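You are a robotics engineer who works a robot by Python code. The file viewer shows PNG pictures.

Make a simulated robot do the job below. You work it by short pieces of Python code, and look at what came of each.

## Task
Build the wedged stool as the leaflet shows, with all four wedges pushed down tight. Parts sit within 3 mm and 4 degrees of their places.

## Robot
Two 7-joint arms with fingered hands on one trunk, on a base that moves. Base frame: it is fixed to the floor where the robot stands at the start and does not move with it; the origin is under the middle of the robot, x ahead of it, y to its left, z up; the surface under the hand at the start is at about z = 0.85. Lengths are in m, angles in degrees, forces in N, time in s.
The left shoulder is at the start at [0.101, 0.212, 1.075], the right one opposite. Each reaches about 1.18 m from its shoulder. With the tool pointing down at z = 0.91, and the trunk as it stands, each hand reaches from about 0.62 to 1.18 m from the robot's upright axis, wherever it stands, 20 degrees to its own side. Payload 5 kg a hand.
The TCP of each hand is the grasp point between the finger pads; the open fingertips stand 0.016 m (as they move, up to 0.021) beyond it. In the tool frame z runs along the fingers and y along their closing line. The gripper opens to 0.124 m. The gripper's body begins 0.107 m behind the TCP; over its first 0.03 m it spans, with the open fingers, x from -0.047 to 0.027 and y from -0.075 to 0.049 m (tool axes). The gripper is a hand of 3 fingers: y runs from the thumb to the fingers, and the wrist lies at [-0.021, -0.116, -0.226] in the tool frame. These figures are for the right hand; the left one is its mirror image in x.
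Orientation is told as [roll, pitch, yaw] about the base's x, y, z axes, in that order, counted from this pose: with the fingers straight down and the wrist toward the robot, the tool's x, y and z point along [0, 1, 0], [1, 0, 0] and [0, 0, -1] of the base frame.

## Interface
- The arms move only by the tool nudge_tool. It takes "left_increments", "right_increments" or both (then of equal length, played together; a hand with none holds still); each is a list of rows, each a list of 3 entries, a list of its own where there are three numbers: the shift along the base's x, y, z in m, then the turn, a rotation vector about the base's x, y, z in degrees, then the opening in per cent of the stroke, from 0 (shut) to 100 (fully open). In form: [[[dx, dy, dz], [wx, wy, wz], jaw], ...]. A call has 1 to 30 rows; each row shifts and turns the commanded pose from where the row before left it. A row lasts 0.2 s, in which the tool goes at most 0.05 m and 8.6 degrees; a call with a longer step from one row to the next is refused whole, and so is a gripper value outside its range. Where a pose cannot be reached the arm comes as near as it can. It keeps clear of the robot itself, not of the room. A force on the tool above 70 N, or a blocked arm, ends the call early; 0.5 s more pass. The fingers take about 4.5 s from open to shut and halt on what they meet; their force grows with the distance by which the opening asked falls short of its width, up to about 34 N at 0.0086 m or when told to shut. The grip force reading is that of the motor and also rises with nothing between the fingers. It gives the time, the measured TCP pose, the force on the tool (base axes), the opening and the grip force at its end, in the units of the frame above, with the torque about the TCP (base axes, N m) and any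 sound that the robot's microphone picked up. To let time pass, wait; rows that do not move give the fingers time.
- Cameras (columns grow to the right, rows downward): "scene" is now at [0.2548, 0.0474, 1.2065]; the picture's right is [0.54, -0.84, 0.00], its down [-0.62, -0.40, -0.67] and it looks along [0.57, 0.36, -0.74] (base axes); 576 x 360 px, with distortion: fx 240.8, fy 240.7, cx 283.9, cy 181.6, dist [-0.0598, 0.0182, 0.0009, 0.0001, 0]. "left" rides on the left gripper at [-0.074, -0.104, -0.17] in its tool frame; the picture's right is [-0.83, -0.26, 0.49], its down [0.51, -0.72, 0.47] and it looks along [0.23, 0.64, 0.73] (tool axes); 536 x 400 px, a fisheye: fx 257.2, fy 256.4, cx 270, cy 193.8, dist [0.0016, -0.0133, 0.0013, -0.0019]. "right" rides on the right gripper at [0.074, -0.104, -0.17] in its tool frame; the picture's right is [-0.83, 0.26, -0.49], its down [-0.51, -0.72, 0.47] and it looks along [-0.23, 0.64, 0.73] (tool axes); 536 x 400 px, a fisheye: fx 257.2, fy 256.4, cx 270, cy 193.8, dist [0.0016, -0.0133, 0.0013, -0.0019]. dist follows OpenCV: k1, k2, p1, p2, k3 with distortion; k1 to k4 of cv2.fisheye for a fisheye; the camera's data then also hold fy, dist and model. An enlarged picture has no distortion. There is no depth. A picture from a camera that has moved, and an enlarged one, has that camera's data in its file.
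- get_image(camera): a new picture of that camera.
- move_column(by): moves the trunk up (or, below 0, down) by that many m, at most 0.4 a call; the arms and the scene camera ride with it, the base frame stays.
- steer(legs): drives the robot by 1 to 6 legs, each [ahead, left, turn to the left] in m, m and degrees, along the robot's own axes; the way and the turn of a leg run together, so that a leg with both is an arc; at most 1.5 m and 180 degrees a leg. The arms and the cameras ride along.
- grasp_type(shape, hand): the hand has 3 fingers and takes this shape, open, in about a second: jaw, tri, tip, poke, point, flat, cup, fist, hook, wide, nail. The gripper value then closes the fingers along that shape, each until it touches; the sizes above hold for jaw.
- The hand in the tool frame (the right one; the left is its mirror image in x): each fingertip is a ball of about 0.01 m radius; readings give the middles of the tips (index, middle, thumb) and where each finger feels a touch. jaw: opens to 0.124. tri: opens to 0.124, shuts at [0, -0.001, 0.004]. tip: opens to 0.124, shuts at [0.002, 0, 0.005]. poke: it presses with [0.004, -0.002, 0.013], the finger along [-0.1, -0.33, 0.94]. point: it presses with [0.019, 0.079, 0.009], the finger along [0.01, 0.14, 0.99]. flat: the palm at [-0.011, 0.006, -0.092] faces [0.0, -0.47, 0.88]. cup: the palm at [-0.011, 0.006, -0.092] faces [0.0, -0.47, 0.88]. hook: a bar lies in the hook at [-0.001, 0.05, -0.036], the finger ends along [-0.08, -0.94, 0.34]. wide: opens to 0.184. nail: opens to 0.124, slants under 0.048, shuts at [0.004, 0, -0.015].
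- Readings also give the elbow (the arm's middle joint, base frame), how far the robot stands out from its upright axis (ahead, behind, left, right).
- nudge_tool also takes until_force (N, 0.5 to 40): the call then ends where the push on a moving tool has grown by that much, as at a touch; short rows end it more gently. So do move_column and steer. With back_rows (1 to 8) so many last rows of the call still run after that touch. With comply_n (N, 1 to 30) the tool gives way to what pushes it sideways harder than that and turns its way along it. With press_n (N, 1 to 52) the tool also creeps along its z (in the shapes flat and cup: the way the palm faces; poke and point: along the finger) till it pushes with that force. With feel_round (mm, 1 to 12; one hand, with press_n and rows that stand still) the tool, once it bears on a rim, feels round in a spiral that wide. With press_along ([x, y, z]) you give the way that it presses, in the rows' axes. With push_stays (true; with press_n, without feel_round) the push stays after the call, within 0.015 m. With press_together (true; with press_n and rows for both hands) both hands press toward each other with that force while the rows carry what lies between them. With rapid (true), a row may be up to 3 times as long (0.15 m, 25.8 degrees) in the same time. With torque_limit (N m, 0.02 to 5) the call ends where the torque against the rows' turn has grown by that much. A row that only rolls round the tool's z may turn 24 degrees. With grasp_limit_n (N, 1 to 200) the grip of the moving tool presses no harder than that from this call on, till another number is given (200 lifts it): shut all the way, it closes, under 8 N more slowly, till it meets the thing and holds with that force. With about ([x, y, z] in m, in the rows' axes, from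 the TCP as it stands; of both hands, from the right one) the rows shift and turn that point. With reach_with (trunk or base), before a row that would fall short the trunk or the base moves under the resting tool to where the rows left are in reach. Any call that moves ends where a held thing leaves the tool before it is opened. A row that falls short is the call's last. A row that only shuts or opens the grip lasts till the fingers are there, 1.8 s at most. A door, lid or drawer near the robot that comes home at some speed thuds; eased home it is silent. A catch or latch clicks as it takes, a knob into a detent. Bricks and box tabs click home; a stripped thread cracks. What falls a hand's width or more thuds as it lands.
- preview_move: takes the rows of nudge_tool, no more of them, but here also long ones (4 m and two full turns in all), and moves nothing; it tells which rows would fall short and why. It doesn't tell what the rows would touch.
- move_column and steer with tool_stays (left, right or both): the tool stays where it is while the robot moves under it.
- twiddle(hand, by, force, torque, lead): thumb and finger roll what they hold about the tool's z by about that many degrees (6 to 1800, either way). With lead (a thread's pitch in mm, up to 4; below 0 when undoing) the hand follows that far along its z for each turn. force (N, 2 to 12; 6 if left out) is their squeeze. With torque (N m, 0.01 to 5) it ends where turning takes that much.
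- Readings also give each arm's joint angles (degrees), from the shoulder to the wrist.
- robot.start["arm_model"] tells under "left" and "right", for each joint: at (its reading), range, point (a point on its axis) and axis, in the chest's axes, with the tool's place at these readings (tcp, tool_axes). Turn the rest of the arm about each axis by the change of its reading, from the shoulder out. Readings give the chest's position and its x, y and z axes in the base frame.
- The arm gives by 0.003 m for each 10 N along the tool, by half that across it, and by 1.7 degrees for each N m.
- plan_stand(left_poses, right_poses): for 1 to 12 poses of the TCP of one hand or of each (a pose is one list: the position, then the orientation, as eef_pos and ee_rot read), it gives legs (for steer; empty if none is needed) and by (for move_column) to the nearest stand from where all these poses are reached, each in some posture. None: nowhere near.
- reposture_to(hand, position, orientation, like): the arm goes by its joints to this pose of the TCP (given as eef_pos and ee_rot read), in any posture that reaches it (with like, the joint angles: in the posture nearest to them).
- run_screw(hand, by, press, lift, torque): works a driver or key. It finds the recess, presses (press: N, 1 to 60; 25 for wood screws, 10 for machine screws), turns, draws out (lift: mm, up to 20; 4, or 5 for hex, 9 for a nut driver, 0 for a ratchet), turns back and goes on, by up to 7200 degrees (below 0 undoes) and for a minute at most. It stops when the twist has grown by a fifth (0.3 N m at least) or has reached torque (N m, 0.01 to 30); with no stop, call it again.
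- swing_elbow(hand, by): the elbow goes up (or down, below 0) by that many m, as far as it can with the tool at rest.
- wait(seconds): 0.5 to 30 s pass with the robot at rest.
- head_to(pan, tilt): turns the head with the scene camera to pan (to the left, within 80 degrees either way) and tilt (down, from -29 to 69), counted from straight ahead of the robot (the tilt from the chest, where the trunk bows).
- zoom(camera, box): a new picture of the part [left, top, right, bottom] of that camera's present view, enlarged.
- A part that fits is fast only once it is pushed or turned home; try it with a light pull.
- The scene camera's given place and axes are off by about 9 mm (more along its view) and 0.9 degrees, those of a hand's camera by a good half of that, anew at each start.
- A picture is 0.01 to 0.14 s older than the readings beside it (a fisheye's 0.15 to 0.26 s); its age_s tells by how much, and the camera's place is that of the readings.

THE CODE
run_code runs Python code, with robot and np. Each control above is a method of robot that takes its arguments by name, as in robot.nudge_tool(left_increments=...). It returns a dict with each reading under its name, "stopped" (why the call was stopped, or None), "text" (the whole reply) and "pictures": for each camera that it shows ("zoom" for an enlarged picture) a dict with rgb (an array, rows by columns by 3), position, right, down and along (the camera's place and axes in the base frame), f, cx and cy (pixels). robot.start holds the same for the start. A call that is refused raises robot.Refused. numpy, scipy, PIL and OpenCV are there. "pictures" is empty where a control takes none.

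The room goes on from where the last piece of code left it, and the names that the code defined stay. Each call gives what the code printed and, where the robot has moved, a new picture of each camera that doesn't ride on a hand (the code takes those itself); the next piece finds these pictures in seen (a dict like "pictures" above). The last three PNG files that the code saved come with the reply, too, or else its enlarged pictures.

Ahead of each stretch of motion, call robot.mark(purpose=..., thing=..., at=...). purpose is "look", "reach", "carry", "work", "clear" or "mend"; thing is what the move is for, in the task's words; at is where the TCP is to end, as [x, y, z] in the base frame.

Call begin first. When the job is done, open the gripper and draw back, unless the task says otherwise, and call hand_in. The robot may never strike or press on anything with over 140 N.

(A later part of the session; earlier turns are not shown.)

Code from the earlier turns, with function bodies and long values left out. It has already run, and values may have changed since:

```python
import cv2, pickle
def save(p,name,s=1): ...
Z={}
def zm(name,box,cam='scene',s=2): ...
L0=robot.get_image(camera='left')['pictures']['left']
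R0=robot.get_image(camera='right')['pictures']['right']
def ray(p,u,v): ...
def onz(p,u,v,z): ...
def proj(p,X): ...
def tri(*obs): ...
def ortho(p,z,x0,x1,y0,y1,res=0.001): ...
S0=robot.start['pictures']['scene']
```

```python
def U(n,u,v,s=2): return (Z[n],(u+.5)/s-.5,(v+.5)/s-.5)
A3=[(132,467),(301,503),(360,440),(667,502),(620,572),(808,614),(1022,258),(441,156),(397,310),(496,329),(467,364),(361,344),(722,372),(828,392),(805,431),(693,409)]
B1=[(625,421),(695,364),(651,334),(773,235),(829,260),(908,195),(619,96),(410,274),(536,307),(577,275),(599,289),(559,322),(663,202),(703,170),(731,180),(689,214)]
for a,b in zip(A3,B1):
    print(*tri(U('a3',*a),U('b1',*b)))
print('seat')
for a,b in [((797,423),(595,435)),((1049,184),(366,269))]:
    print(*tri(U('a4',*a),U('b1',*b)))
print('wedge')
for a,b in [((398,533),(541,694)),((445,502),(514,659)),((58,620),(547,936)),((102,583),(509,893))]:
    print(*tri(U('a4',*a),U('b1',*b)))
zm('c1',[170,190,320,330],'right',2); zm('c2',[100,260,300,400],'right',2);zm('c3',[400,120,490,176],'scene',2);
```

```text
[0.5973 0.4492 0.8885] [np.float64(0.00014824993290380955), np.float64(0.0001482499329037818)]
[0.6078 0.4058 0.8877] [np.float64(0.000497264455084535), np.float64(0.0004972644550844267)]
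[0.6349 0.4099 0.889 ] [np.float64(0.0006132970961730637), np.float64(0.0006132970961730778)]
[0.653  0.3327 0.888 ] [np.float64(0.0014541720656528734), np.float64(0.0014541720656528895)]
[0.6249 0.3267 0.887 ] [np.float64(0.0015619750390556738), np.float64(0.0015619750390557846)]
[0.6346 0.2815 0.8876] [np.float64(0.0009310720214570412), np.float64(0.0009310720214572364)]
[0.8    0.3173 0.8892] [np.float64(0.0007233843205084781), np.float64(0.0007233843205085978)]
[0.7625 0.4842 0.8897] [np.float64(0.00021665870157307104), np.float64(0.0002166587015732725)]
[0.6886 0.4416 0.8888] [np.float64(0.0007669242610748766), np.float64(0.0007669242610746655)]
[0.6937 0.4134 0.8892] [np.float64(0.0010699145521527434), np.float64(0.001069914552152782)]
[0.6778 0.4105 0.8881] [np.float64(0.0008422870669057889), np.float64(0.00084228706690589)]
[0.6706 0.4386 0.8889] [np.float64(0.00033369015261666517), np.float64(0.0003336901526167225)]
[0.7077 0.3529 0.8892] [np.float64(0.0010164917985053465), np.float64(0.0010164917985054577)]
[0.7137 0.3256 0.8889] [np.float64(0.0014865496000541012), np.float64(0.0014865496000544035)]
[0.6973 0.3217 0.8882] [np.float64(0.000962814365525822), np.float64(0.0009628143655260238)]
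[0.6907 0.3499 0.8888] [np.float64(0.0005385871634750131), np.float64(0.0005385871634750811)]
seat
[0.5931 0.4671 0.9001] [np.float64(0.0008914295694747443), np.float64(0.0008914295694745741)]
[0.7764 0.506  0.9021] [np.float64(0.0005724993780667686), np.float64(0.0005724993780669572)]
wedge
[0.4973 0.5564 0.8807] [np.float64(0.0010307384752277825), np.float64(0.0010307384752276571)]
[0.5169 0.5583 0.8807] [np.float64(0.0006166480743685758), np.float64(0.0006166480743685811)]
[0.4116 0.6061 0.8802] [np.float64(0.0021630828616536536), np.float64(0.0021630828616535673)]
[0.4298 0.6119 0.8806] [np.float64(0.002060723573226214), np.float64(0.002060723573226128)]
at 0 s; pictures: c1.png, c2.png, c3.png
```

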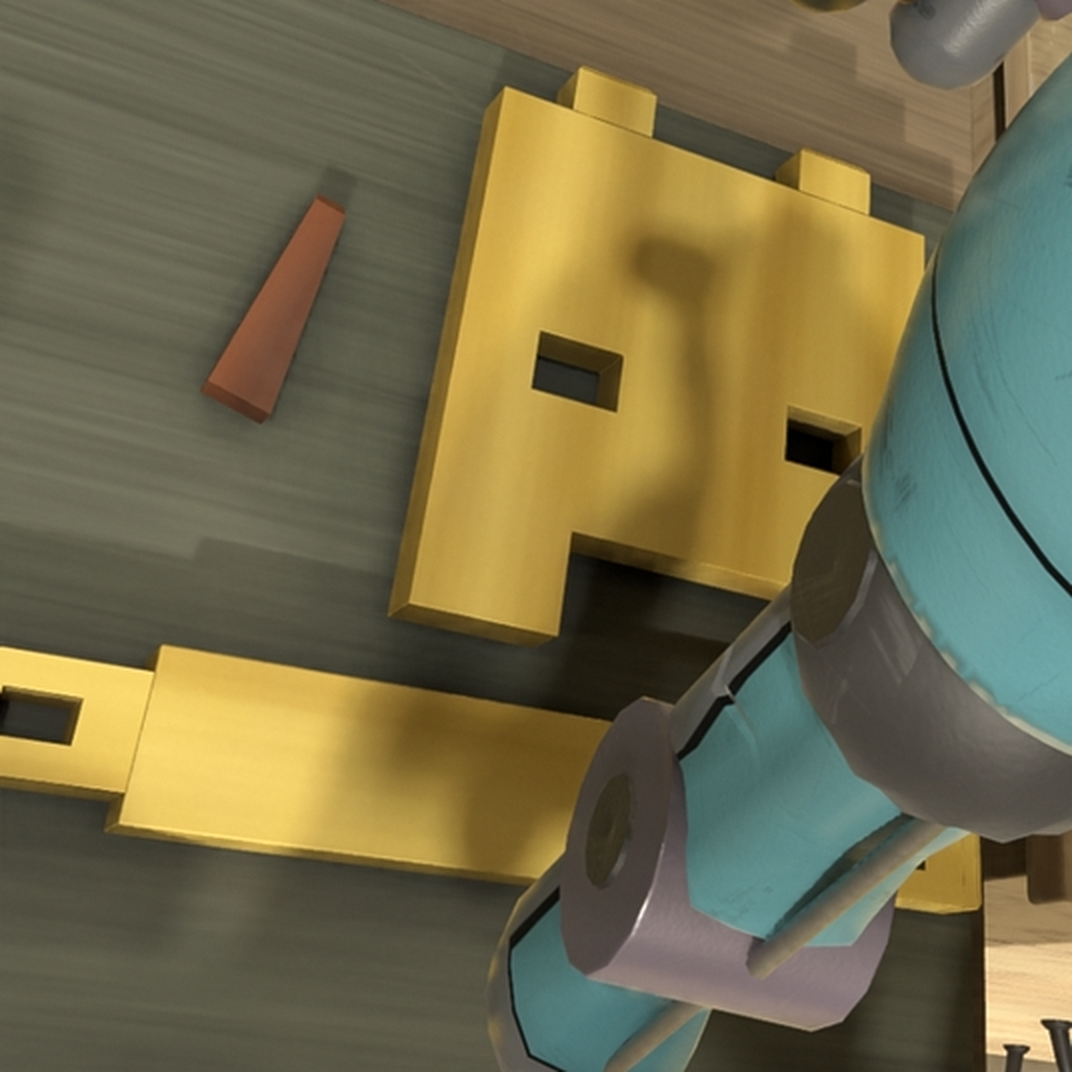

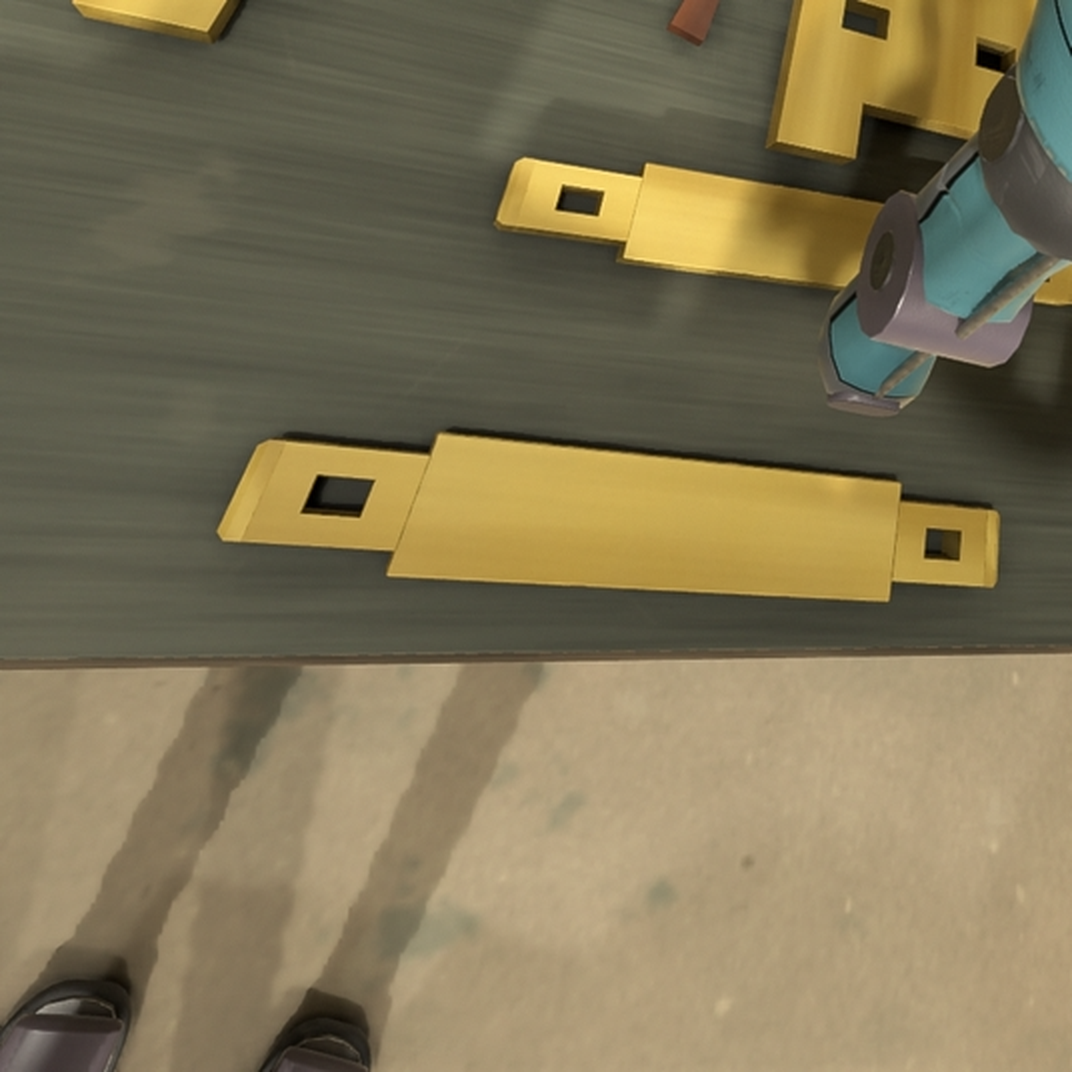

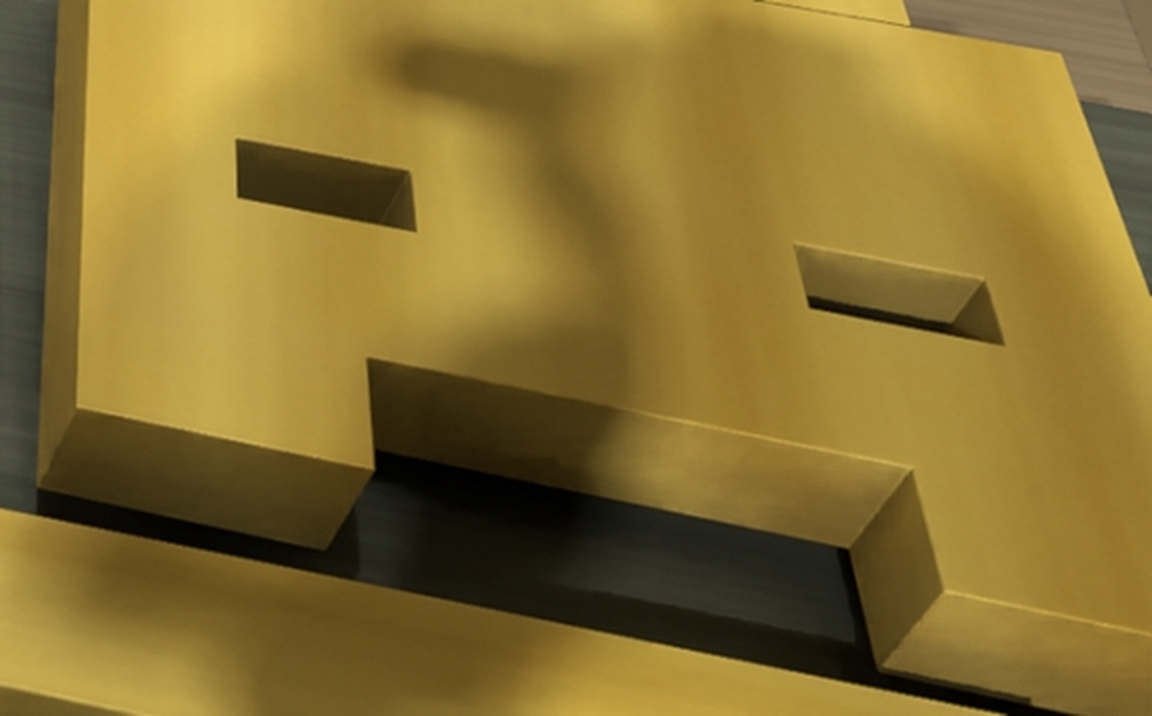

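```python
def T(n1,n2,prs):
    out=[]
    for a,b in prs:
        X,e=tri(U(n1,*a),U(n2,*b)); print(X,round(e[0]*1000,1)); out.append(X)
    return np.array(out)
print('B');PB=T('a1','c1',[((131,456),(407,603)),((320,494),(558,636)),((316,425),(573,533)),((758,231),(924,236)),((141,126),(505,86)),((232,286),(540,331)),((343,307),(623,354)),((347,345),(617,411)),((233,322),(531,389)),((587,353),(788,405)),((710,375),(861,427)),((225,113),(582,66)),((329,129),(657,94)),((543,166),(803,148)),((654,184),(870,174)),((107,508),(389,615)),((292,546),(534,645))])
print('R1');PR1=T('a2','c2',[((218,272),(438,433)),((819,441),(901,482)),((833,547),(889,601)),((192,354),(387,574)),((121,274),(317,475)),((168,288),(376,478)),((160,309),(360,517)),((111,294),(301,514)),((881,496),(927,528)),((948,516),(961,530)),((953,544),(960,561)),((884,522),(924,559))])
print('R2');PR2=T('a2','c2',[((385,120),(646,163)),((375,179),(623,258)),((298,124),(562,184)),((343,133),(605,190))])
print('A by right cam');T('a3','b2',[((132,467),(234,931)),((808,614),(536,994)),((1022,258),(629,842)),((441,156),(421,772))])
zm('d1',[295,170,355,208]);zm('d2',[450,220,520,264]);zm('d3',[105,110,195,166]);
```

```text
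B
[0.6908 0.0415 0.8975] 2.8
[ 0.7006 -0.0028  0.8982] 2.3
[0.7304 0.003  0.8974] 2.3
[ 0.899  -0.0908  0.8962] 2.2
[0.8611 0.0787 0.8961] 2.5
[0.7851 0.0353 0.8965] 2.5
[0.7924 0.0065 0.8959] 2.5
[0.7731 0.0023 0.8965] 2.3
[0.7653 0.0314 0.8976] 2.4
[ 0.8051 -0.0543  0.8964] 2.1
[ 0.8113 -0.0831  0.8968] 2.3
[0.886  0.0574 0.8952] 2.0
[0.8924 0.0276 0.8956] 2.4
[ 0.9063 -0.033   0.8951] 2.1
[ 0.9121 -0.0626  0.8957] 2.3
[0.6917 0.0408 0.8791] 2.5
[ 0.702  -0.0034  0.8795] 2.7
R1
[0.5366 0.1204 0.8895] 2.9
[ 0.5752 -0.0803  0.8901] 2.4
[ 0.5333 -0.0875  0.8917] 2.2
[0.4954 0.112  0.8899] 2.8
[0.5147 0.1509 0.8908] 3.1
[0.5187 0.1326 0.8901] 2.7
[0.5074 0.1305 0.8906] 2.7
[0.5036 0.149  0.8912] 2.7
[ 0.5623 -0.099   0.8907] 2.4
[ 0.5662 -0.1177  0.8901] 2.4
[ 0.5551 -0.1193  0.8912] 1.9
[ 0.5512 -0.1     0.892 ] 2.2
R2
[0.6571 0.0957 0.8889] 2.9
[0.6153 0.0862 0.8922] 2.5
[0.6336 0.1262 0.8896] 2.7
[0.6386 0.1076 0.8895] 2.5
A by right cam
[0.5957 0.4509 0.8903] 2.9
[0.6355 0.2847 0.8876] 3.0
[0.8062 0.3235 0.8862] 3.2
[0.7629 0.4875 0.89  ] 2.6
at 0 s; pictures: d1.png, d2.png, d3.png
```

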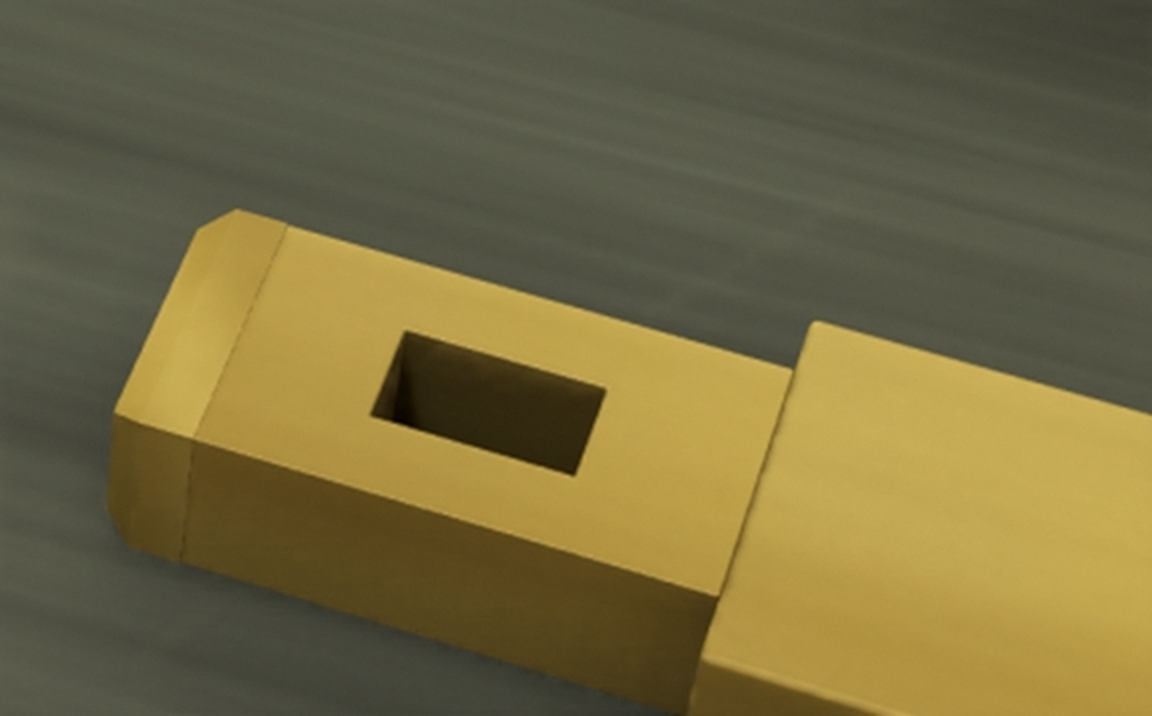

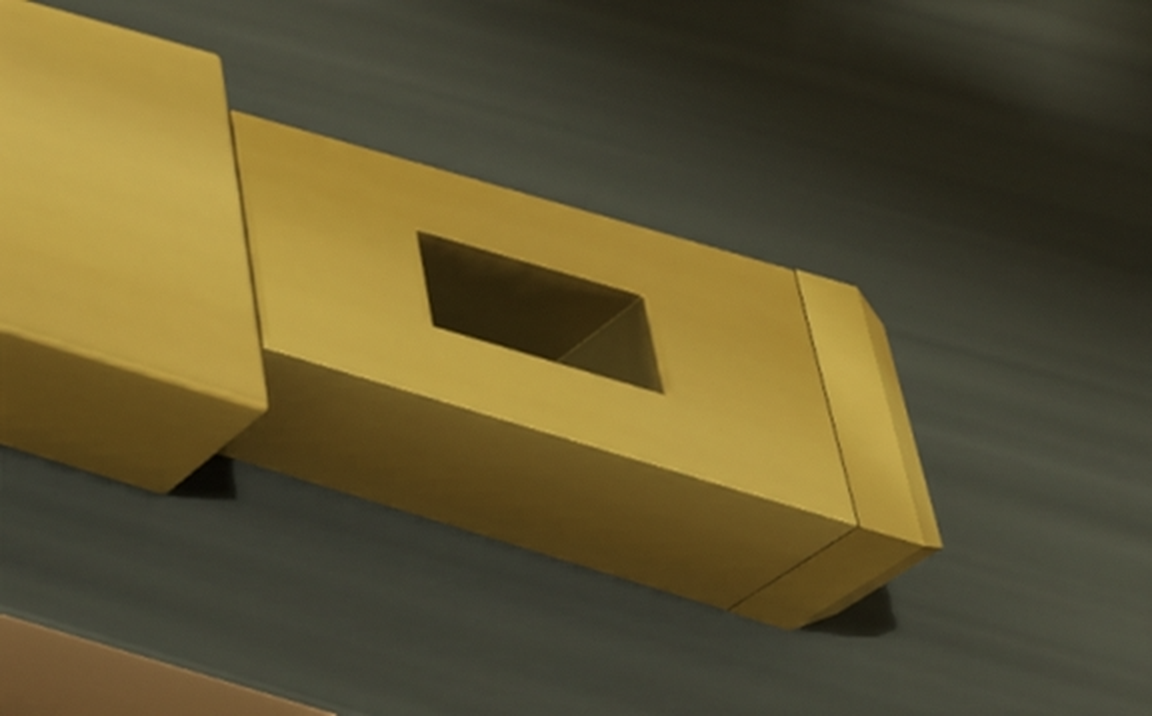

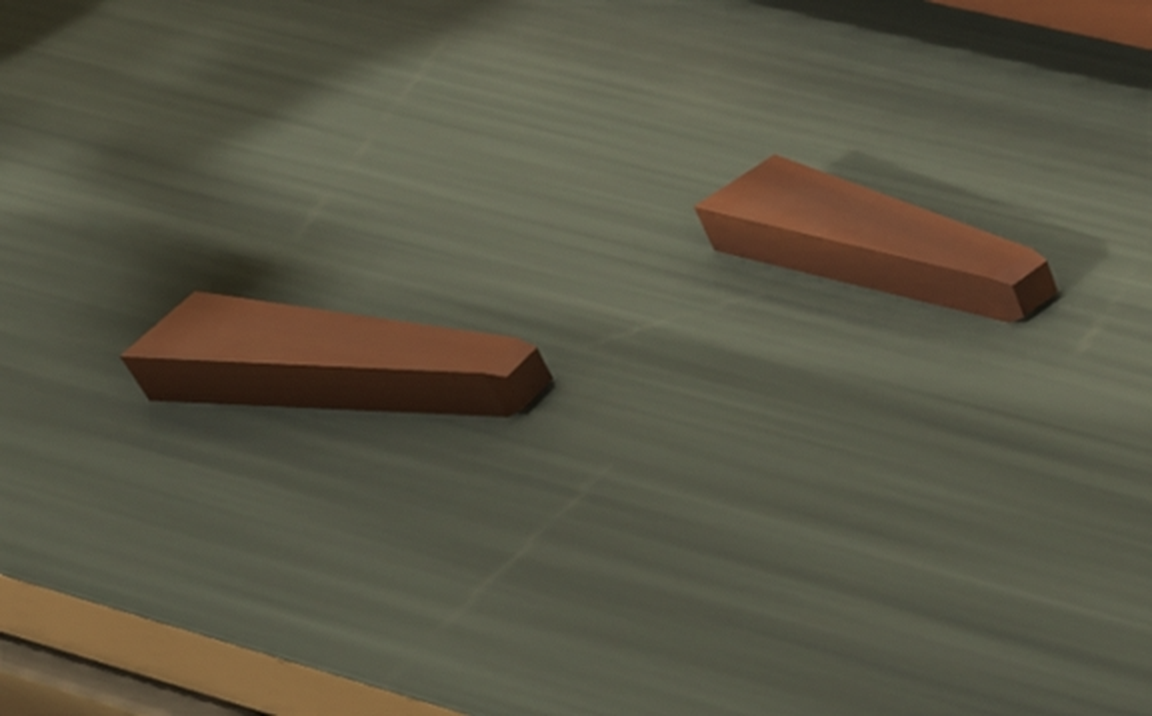

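```python
def tiles(cam,boxes):
    out=[]
    for b in boxes:
        p=robot.zoom(camera=cam,box=[int(x) for x in b])['pictures']['zoom']; p['cam']=cam; out.append(p)
    return out
V0=tiles('scene',[[395,100,505,185],[215,78,315,140],[115,58,205,114],[170,62,260,118],[60,105,150,161],[105,105,195,161],[295,170,400,235],[410,205,515,270],[335,135,430,195],[435,160,530,220],[350,105,440,161]])
V0+=tiles('left',[[335,80,475,200],[300,120,420,240],[225,180,345,300],[350,220,450,340],[270,320,370,400]])
V0+=tiles('right',[[10,125,130,245],[180,190,310,300],[140,255,260,335],[100,315,200,385],[200,330,300,395]])
for p in V0: p['shot']=0; print(p['cam'],p['rgb'].shape,p['f'],p['cx'],p['cy'])
zm('e1',[365,225,430,280],'left');zm('e2',[225,185,300,230],'right');zm('e3',[245,345,295,395],'right');
```

```text
scene (358, 576, 3) 969.7 -403.6 344.5
scene (358, 576, 3) 1355.7 396.5 593.3
scene (358, 576, 3) 1433.0 1047.9 765.8
scene (358, 576, 3) 1462.2 716.2 746.9
scene (358, 576, 3) 1417.4 1378.5 477.7
scene (358, 576, 3) 1453.2 1117.2 481.6
scene (358, 576, 3) 1298.9 -59.9 64.9
scene (358, 576, 3) 1221.3 -649.7 -115.0
scene (358, 576, 3) 1407.0 -298.1 279.0
scene (358, 576, 3) 1344.3 -861.9 131.3
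scene (358, 576, 3) 1473.0 -406.3 483.9
left (536, 536, 3) 602.7 -155.8 450.8
left (536, 536, 3) 946.1 -111.4 329.7
left (536, 536, 3) 1051.3 198.4 58.4
left (536, 536, 3) 759.0 -233.1 -80.8
left (536, 536, 3) 896.3 22.0 -481.2
right (536, 536, 3) 473.4 822.9 297.7
right (536, 536, 3) 964.5 375.2 53.0
right (536, 536, 3) 908.1 571.9 -154.2
right (536, 536, 3) 713.2 752.0 -344.3
right (536, 536, 3) 1046.0 378.4 -586.3
at 0 s; pictures: e1.png, e2.png, e3.png
```

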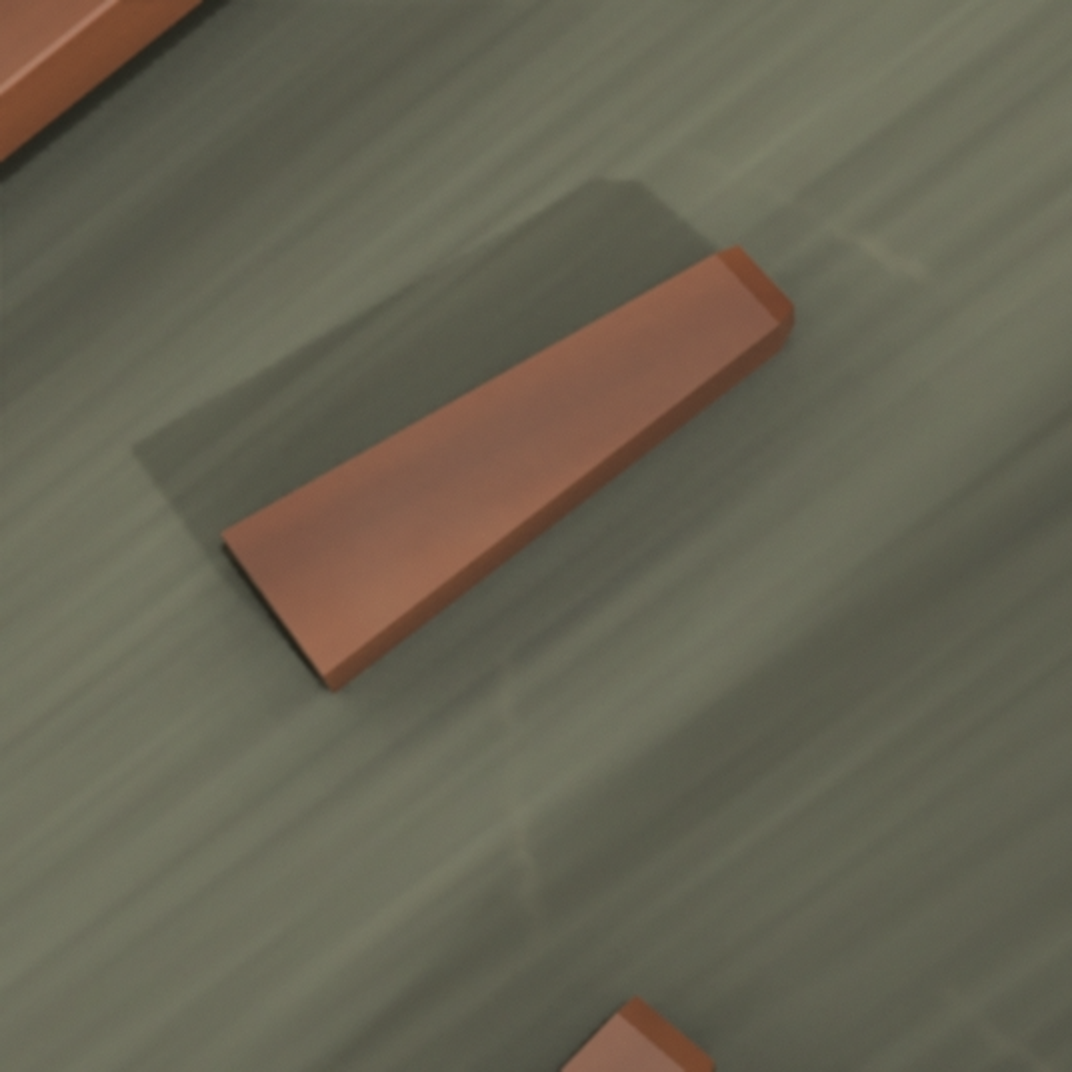

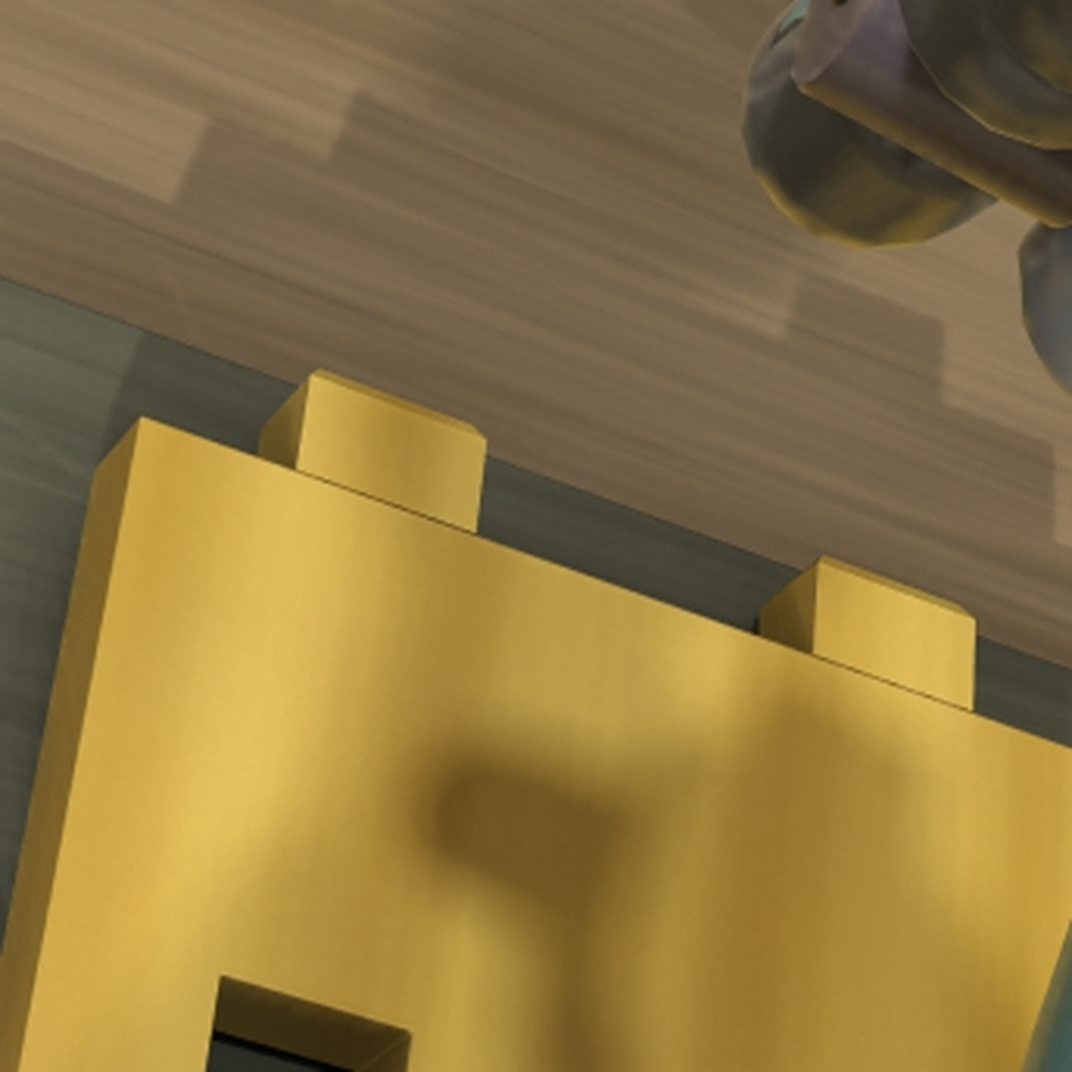

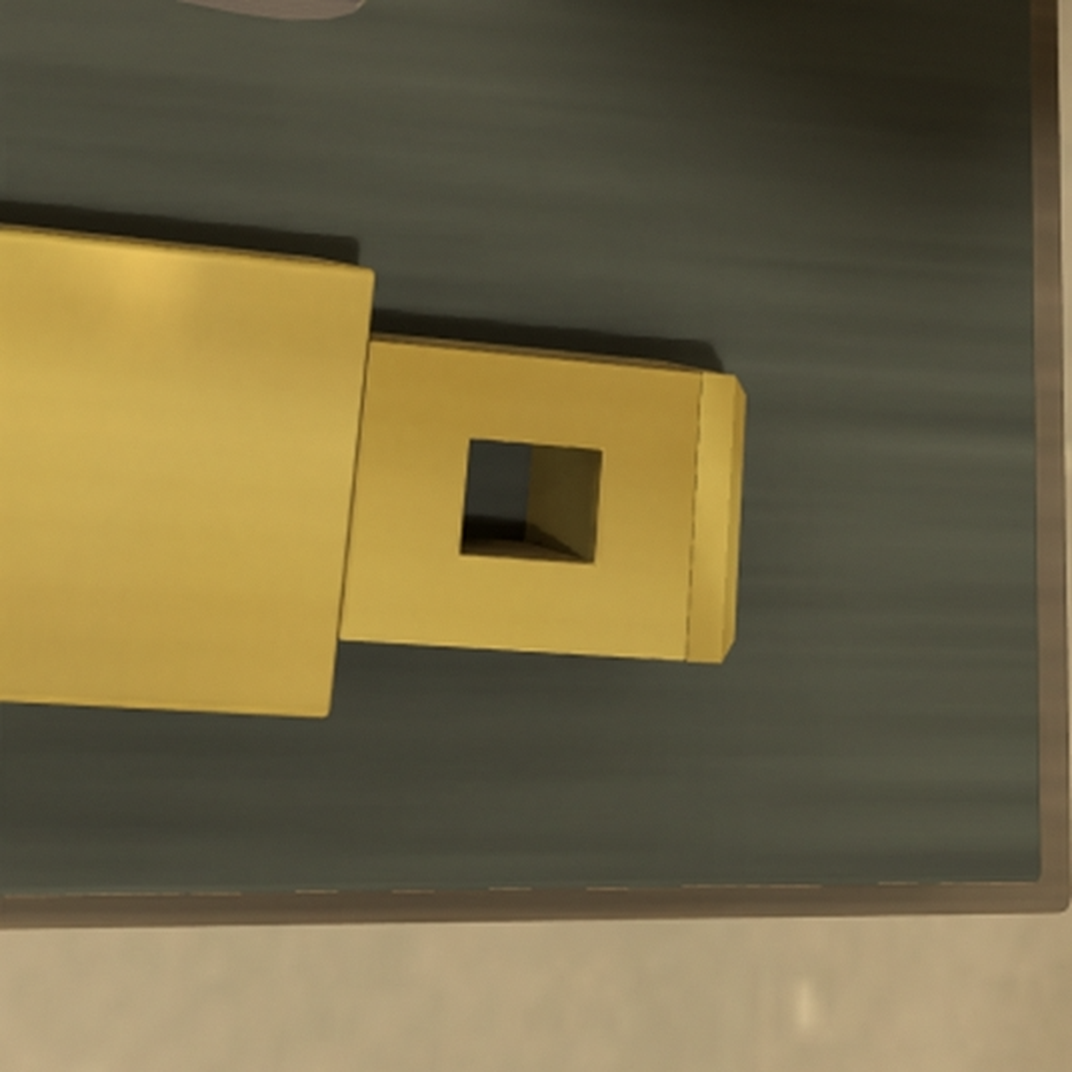

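```python
src=r'''
import numpy as np, cv2
from scipy.spatial import ConvexHull
from scipy.spatial.transform import Rotation as Rot
from scipy.ndimage import map_coordinates
def RV(v): return Rot.from_rotvec(v).as_matrix()
def Rdeg(ax,a): ax=np.array(ax,float); return RV(ax/np.linalg.norm(ax)*np.radians(a))
def box(x0,x1,y0,y1,z0,z1): return np.array([[x,y,z] for x in (x0,x1) for y in (y0,y1) for z in (z0,z1)])
def loop(P): return [(P[i],P[(i+1)%len(P)]) for i in range(len(P))]
def prism(P,Q): return loop(P)+loop(Q)+list(zip(P,Q))
def panel(d):
    W,H,T,nw,nh,hx,hz,hw,hh,tx,tw,tt,th,c=[d['p_'+k] for k in 'W H T nw nh hx hz hw hh tx tw tt th c'.split()]
    o=[(-W/2,0),(-nw/2,0),(-nw/2,nh),(nw/2,nh),(nw/2,0),(W/2,0),(W/2,H),(-W/2,H)]
    f=lambda o:prism([(x,-T/2,z) for x,z in o],[(x,T/2,z) for x,z in o])
    E=f(o);C=[box(-W/2,W/2,-T/2,T/2,nh,hz-hh/2),box(-W/2,W/2,-T/2,T/2,hz+hh/2,H),box(-hx+hw/2,hx-hw/2,-T/2,T/2,nh,H)]
    for s in (-1,1):
        E+=f([(s*hx-hw/2,hz-hh/2),(s*hx+hw/2,hz-hh/2),(s*hx+hw/2,hz+hh/2),(s*hx-hw/2,hz+hh/2)])
        r=lambda z,k:[(s*tx+a*(tw/2-k),b*(tt/2-k),z) for a,b in ((-1,-1),(1,-1),(1,1),(-1,1))]
        E+=list(zip(r(H,0),r(H+th-c,0)))+prism(r(H+th-c,0),r(H+th,c))
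        C+=[box(s*nw/2,s*W/2,-T/2,T/2,0,hz-hh/2),box(s*(hx+hw/2),s*W/2,-T/2,T/2,0,H),np.array(r(H-.002,0)+r(H+th-c,0)+r(H+th,c))]
    return np.array(E,float),C
def rail(d):
    L,W,T,w,t,l,c,s0,s1,s2,sw=[d['r_'+k] for k in 'L W T w t l c s0 s1 s2 sw'.split()]
    r=lambda y,w,t:[(a*w/2,y,b*t/2) for a,b in ((-1,-1),(1,-1),(1,1),(-1,1))]
    E=prism(r(-L/2,W,T),r(L/2,W,T));C=[box(-W/2,W/2,-L/2,L/2,-T/2,T/2)]
    for s in (-1,1):
        a,b,e=r(s*L/2,w,t),r(s*(L/2+l-c),w,t),r(s*(L/2+l),w-2*c,t-2*c)
        E+=list(zip(a,b))+prism(b,e)
        q=lambda z,s1:[(-sw/2,s*(L/2+s0),z),(sw/2,s*(L/2+s0),z),(sw/2,s*(L/2+s1),z),(-sw/2,s*(L/2+s1),z)]
        E+=prism(q(t/2,s1),q(-t/2,s2))
        C+=[box(-w/2,w/2,s*(L/2-.002),s*(L/2+s0),-t/2,t/2),box(-w/2,-sw/2,s*L/2,s*(L/2+l-c),-t/2,t/2),box(w/2,sw/2,s*L/2,s*(L/2+l-c),-t/2,t/2),
            np.array(b+e+[(k*w/2,s*(L/2+s1),t/2) for k in (-1,1)]+[(k*w/2,s*(L/2+s2),-t/2) for k in (-1,1)])]
    return np.array(E,float),C
def seat(d):
    W,L,T,hx,hy,hw,hl=[d['s_'+k] for k in 'W L T hx hy hw hl'.split()]
    f=lambda x,y,w,l:prism(*[[(x+a*w/2,y+b*l/2,z) for a,b in ((-1,-1),(1,-1),(1,1),(-1,1))] for z in (-T/2,T/2)])
    E=f(0,0,W,L);C=[box(-W/2,W/2,-hy+hl/2,hy-hl/2,-T/2,T/2),box(-hx+hw/2,hx-hw/2,-L/2,L/2,-T/2,T/2)]
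    for a in (-1,1):
        C+=[box(-W/2,W/2,a*(hy+hl/2),a*L/2,-T/2,T/2),box(a*(hx+hw/2),a*W/2,-L/2,L/2,-T/2,T/2)]
        for b in (-1,1): E+=f(a*hx,b*hy,hw,hl)
    return np.array(E,float),C
def wedge(d):
    # x thickness, y from straight edge (0) to slanted edge, z from tip (0) to head (L)
    L,T,w0,w1,c=[d['w_'+k] for k in 'L T w0 w1 c'.split()]
    r=lambda z,y0,y1,t:[(-t/2,y0,z),(t/2,y0,z),(t/2,y1,z),(-t/2,y1,z)]
    a,b,e=r(L,0,w1,T),r(c,0,w0,T),r(0,d['w_k'],w0-d['w_k'],T-2*d['w_k'])
    return np.array(prism(a,b)+list(zip(b,e))+loop(e),float),[np.array(a+b+e)]
MOD=dict(panel=panel,rail=rail,seat=seat,wedge=wedge)
class World:
    def __init__(s,dims):
        s.d=dict(dims);s.cam={k:np.zeros(6) for k in ('scene','left','right')};s.shot={};s.obj={};s.kind={}
    def put(s,n,kind,R,t): s.obj[n]=(np.array(R,float),np.array(t,float));s.kind[n]=kind
    def pose(s,p):
        if '_R' not in p:
            R=np.stack([p['right'],p['down'],p['along']],1);u,_,v=np.linalg.svd(R);p['_R']=u@v
        R=p['_R'];c=s.cam[p['cam']]+s.shot.get((p['cam'],p.get('shot')),0)
        return R@RV(c[3:]),np.array(p['position'])+R@c[:3]
    def fix(s,p):
        R,o=s.pose(p);q=dict(p);q.update(position=o,right=R[:,0],down=R[:,1],along=R[:,2]);return q
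    def proj(s,p,X):
        R,o=s.pose(p);c=(X-o)@R
        return np.stack([p['cx']+p['f']*c[...,0]/c[...,2],p['cy']+p['f']*c[...,1]/c[...,2]],-1)+p.get('off',0)
    def model(s,n): return MOD[s.kind[n]](s.d)
    def samples(s,p,n,names,step=6):
        E,_=s.model(n);R,t=s.obj[n];Ew=E@R.T+t;Rc,o=s.pose(p)
        ok=((Ew-o)@Rc[:,2]>0.02).all(1)
        uv=s.proj(p,Ew);ln=np.linalg.norm(uv[:,1]-uv[:,0],axis=1)
        idx=[];al=[]
        for i,l in enumerate(ln):
            if not ok[i] or l<7: continue
            k=int(min(max(1,(l-4)//step),400));idx+=[i]*k;al+=list((2+(np.arange(k)+.5)/k*(l-4))/l)
        idx=np.array(idx,int);al=np.array(al)
        if len(idx)==0: return idx,al,np.zeros((0,2)),np.zeros((0,2))
        X=Ew[idx,0]+(Ew[idx,1]-Ew[idx,0])*al[:,None];q=s.proj(p,X);h,w=p['rgb'].shape[:2]
        m=(q[:,0]>3)&(q[:,0]<w-4)&(q[:,1]>3)&(q[:,1]<h-4);idx,al,X,q=idx[m],al[m],X[m],q[m]
        vis=np.ones(len(X),bool)
        if len(X):
          for k in names:
            Rk,tk=s.obj[k];ol=(o-tk)@Rk;Xl=(X-tk)@Rk;D=Xl-ol
            for c in s.model(k)[1]:
                eq=np.unique(np.round(ConvexHull(c).equations,7),axis=0);a=eq[:,:3]@ol+eq[:,3]+0.00008;b=D@eq[:,:3].T
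                with np.errstate(all='ignore'): tt=-a/b
                t0=np.where(b<0,tt,-1e9).max(1);t1=np.where(b>0,tt,1e9).min(1)
                vis&=~((t0<t1)&(t0<1)&(t1>0))
        idx,al,q=idx[vis],al[vis],q[vis];dv=uv[idx,1]-uv[idx,0];dv/=np.linalg.norm(dv,axis=1)[:,None]
        return idx,al,q,np.stack([-dv[:,1],dv[:,0]],1)
    def match(s,p,n,names,rad,thr=2.5):
        idx,al,q,nr=s.samples(p,n,names)
        if len(idx)==0: return None
        if '_g' not in p: p['_g']=cv2.GaussianBlur(p['rgb'].astype(np.float32),(0,0),0.6)
        ts=np.arange(-rad-3,rad+3.01,0.5);tg=np.stack([nr[:,1],-nr[:,0]],1);prof=0
        for k in (-2,-1,0,1,2):
            P=(q[:,None]+nr[:,None]*ts[None,:,None]+k*tg[:,None]).astype(np.float32)
            prof=prof+cv2.remap(p['_g'],P[...,0],P[...,1],cv2.INTER_LINEAR,borderMode=cv2.BORDER_REPLICATE)/5
        g=np.zeros(prof.shape[:2]);g[:,1:-1]=np.linalg.norm(prof[:,2:]-prof[:,:-2],axis=2)
        r_,g_,b_=prof[...,0]+1,prof[...,1]+1,prof[...,2]+1
        col=((b_/r_<0.66)&(g_/r_>0.66)&(g_/r_<0.98)) if s.kind[n] in('panel','rail') else ((g_/r_<0.76)&(b_/r_<0.7))
        cs=np.zeros_like(col);cs[:,5:-5]=col[:,10:]|col[:,:-10]
        pk=np.zeros_like(col);pk[:,1:-1]=(g[:,1:-1]>=g[:,2:])&(g[:,1:-1]>g[:,:-2])&(g[:,1:-1]>thr)
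        sc=np.where(pk&cs&(abs(ts)<=rad),np.sqrt(g)*np.exp(-0.5*(ts/(0.7*rad))**2),0);j=sc.argmax(1);i=np.arange(len(j));m=sc[i,j]>0
        # drop samples with another model edge close by
        dq=q[:,None]-q[None];dn=abs((dq*nr[:,None]).sum(2));dt=abs((dq*tg[:,None]).sum(2))
        m&=~((dn<2.5)&(dt<4)&(idx[:,None]!=idx[None])&(abs(nr@nr.T)>0.9)).any(1)
        j=np.clip(j,1,len(ts)-2);a,b,c=g[i,j-1],g[i,j],g[i,j+1];off=ts[j]+0.25*(a-c)/np.minimum(a-2*b+c,-1e-6)
        if m.sum()<3: return None
        cnt=np.bincount(idx[m],minlength=idx.max()+1)[idx]
        w=np.minimum(b/10,1)/np.maximum(cnt/10,1)**0.5
        return (p,n,idx[m],al[m],(q+nr*off[:,None])[m],nr[m],w[m])
    def resid(s,M):
        cache={};out=[]
        for p,n,idx,al,q,nr,w in M:
            k=s.kind[n]
            if k not in cache: cache[k]=s.model(n)[0]
            E=cache[k];R,t=s.obj[n];X=(E[idx,0]+(E[idx,1]-E[idx,0])*al[:,None])@R.T+t
            out.append(((s.proj(p,X)-q)*nr).sum(1))
        return np.concatenate(out)
    def fit(s,views,free,rads=(8,5,3,2),prior=None,verbose=True):
        # views: list of (pics,names); free: ('obj',n[,axes]) ('cam',c) ('dim',k) ('shot',(cam,i))
        slots=[]
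        for f in free:
            if f[0]=='dim': slots.append((f[0],f[1],0))
            else: slots+=[(f[0],f[1],i) for i in (f[2] if len(f)>2 else range(6))]
        def app(sl,h):
            k,n,i=sl
            if k=='dim': s.d[n]+=h
            elif k=='cam': s.cam[n][i]+=h
            elif k=='shot': s.shot.setdefault(n,np.zeros(6))[i]+=h
            else:
                R,t=s.obj[n];e=np.eye(3)[i%3]*h
                s.obj[n]=(R,t+e) if i<3 else (RV(e)@R,t)
        allobj=any(f[0]!='obj' for f in free);fo=[f[1] for f in free if f[0]=='obj']
        def pri():
            o=[np.zeros(0)]
            for f in free:
                if f[0]=='cam': o.append(s.cam[f[1]]/np.array([.005,.005,.007,.009,.009,.009])/(1 if f[1]=='scene' else .6))
                if f[0]=='shot': o.append(s.shot.setdefault(f[1],np.zeros(6))/np.array([.0002]*3+[.0006]*3))
            if prior: o.append(np.array(prior(s)))
            return np.concatenate(o)
        for rad in rads:
            M=[m for pics,names in views for p in pics for n in names if (allobj or n in fo) for m in [s.match(p,n,names,rad)] if m]
            w0=np.concatenate([m[6] for m in M])
            for it in range(4):
                r=s.resid(M);rp=pri()
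                if it%2==0:
                    J=np.zeros((len(r)+len(rp),len(slots)))
                    for j,sl in enumerate(slots):
                        app(sl,1e-6);J[:,j]=(np.r_[s.resid(M),pri()]-np.r_[r,rp])/1e-6;app(sl,-1e-6)
                w=np.r_[w0/np.sqrt(1+(r/max(0.5,rad/4))**2),np.ones(len(rp))]
                A=J*w[:,None];Hs=A.T@A+np.diag([1e4 if sl[2]<3 else 1e2 for sl in slots]);dx=-np.linalg.solve(Hs,A.T@(np.r_[r,rp]*w))
                for sl,h in zip(slots,dx): app(sl,h)
        r=s.resid(M);s.M=M;s.sd=dict(zip(slots,0.5*np.sqrt(np.diag(np.linalg.inv(Hs)))))
        if verbose: print('n',len(r),'med',round(float(np.median(abs(r))),3),'in1',round(float((abs(r)<1).mean()),3))
    def draw(s,p,names,sc=2):
        im=cv2.resize(p['rgb'],None,fx=sc,fy=sc,interpolation=cv2.INTER_CUBIC)
        for n in names:
            for u,v in s.samples(p,n,names,step=3)[2]:
                cv2.circle(im,(int(((u+.5)*sc-.5)*16),int(((v+.5)*sc-.5)*16)),10,(0,255,255),-1,cv2.LINE_AA,4)
        return im
def grid(ims,cols=2):
    h=max(i.shape[0] for i in ims);w=max(i.shape[1] for i in ims);rows=-(-len(ims)//cols);o=np.zeros((h*rows,w*cols,3),np.uint8)
    for k,i in enumerate(ims): o[k//cols*h:k//cols*h+i.shape[0],k%cols*w:k%cols*w+i.shape[1]]=i
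    return o
'''
exec(src)
dims=dict(p_W=.171,p_H=.169,p_T=.018,p_nw=.08,p_nh=.03,p_hx=.0455,p_hz=.084,p_hw=.029,p_hh=.019,p_tx=.0455,p_tw=.03,p_tt=.0175,p_th=.021,p_c=.002,
r_L=.204,r_W=.042,r_T=.018,r_w=.028,r_t=.0175,r_l=.053,r_c=.002,r_s0=.0165,r_s1=.035,r_s2=.033,r_sw=.011,
s_W=.188,s_L=.3,s_T=.018,s_hx=.0455,s_hy=.111,s_hw=.031,s_hl=.019,w_L=.075,w_T=.01,w_w0=.012,w_w1=.021,w_c=.002,w_k=.0015)
Wd=World(dims)
ez=np.array([0,0,1.])
def flat_panel(p0,p1,pfar):  # near-left, near-right top corners
    x=(p0-p1);x[2]=0;x/=np.linalg.norm(x);z=np.cross(x,ez); return np.stack([x,ez,z],1),(p0+p1)/2-ez*.009
Wd.put('A','panel',*flat_panel(np.array([.5973,.4492,.8885]),np.array([.6346,.2815,.8885]),None))
Wd.put('B','panel',*flat_panel(onz(*U('a1',131,456),.897),onz(*U('a1',899,617),.897),None))
def flat_box(pts,dz):
    pts=np.array(pts);y=(pts[0]+pts[3]-pts[1]-pts[2]);y[2]=0;y/=np.linalg.norm(y);print(np.linalg.norm(pts-np.roll(pts,1,0),axis=1));return np.stack([np.cross(y,ez),y,ez],1),pts.mean(0)-ez*dz
Wd.put('R1','rail',*flat_box([onz(*U('a2',*q),.889) for q in [(218,272),(819,441),(833,547),(192,354)]],.009))
Wd.put('R2','rail',*flat_box([onz(*U('a2',*q),.889) for q in [(385,120),(918,227),(940,305),(375,179)]],.009))
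Wd.put('S','seat',*flat_box([onz(*U('a4',*q),.901) for q in [(433,80),(1049,184),(797,423),(90,274)]],.009))
hs=[onz(*U('a4',*q),.901) for q in [(437,121),(473,127),(425,156),(387,150),(901,201),(941,208),(900,242),(859,235),(772,307),(819,316),(772,356),(726,346)]]
print((np.array(hs)-Wd.obj['S'][1])@Wd.obj['S'][0])
w=np.array([onz(*U('e1',*q),.8805) for q in [(222,538),(322,675),(780,322),(718,253)]]);print(w,np.linalg.norm(w-np.roll(w,1,0),axis=1))
e=np.roll(w,-1,0)-w;print(np.degrees(np.arctan2(e[:,1],e[:,0])))
names=['A','B','R1','R2','S']
save(grid([Wd.draw(V0[i],names,1) for i in (0,1,2,3,6,7)]),'g.png',1.2)
```

```text
[0.0418 0.205  0.0417 0.2045]
[0.0392 0.2055 0.0426 0.2051]
[0.1913 0.3013 0.1905 0.3018]
[[ 0.0606  0.1202  0.009 ]
 [ 0.0608  0.1018  0.009 ]
 [ 0.0306  0.1019  0.009 ]
 [ 0.0299  0.1205  0.009 ]
 [ 0.0614 -0.1024  0.009 ]
 [ 0.0614 -0.1202  0.009 ]
 [ 0.0305 -0.1192  0.009 ]
 [ 0.0302 -0.1016  0.009 ]
 [-0.0302 -0.1007  0.009 ]
 [-0.0301 -0.1201  0.009 ]
 [-0.0604 -0.1195  0.009 ]
 [-0.0599 -0.1006  0.009 ]]
[[0.518  0.5587 0.8805]
 [0.4988 0.5572 0.8805]
 [0.5132 0.4909 0.8805]
 [0.5234 0.4915 0.8805]] [0.0674 0.0193 0.0678 0.0102]
[-175.6643  -77.7243    3.3766   94.5687]
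at 0 s; pictures: g.png
```

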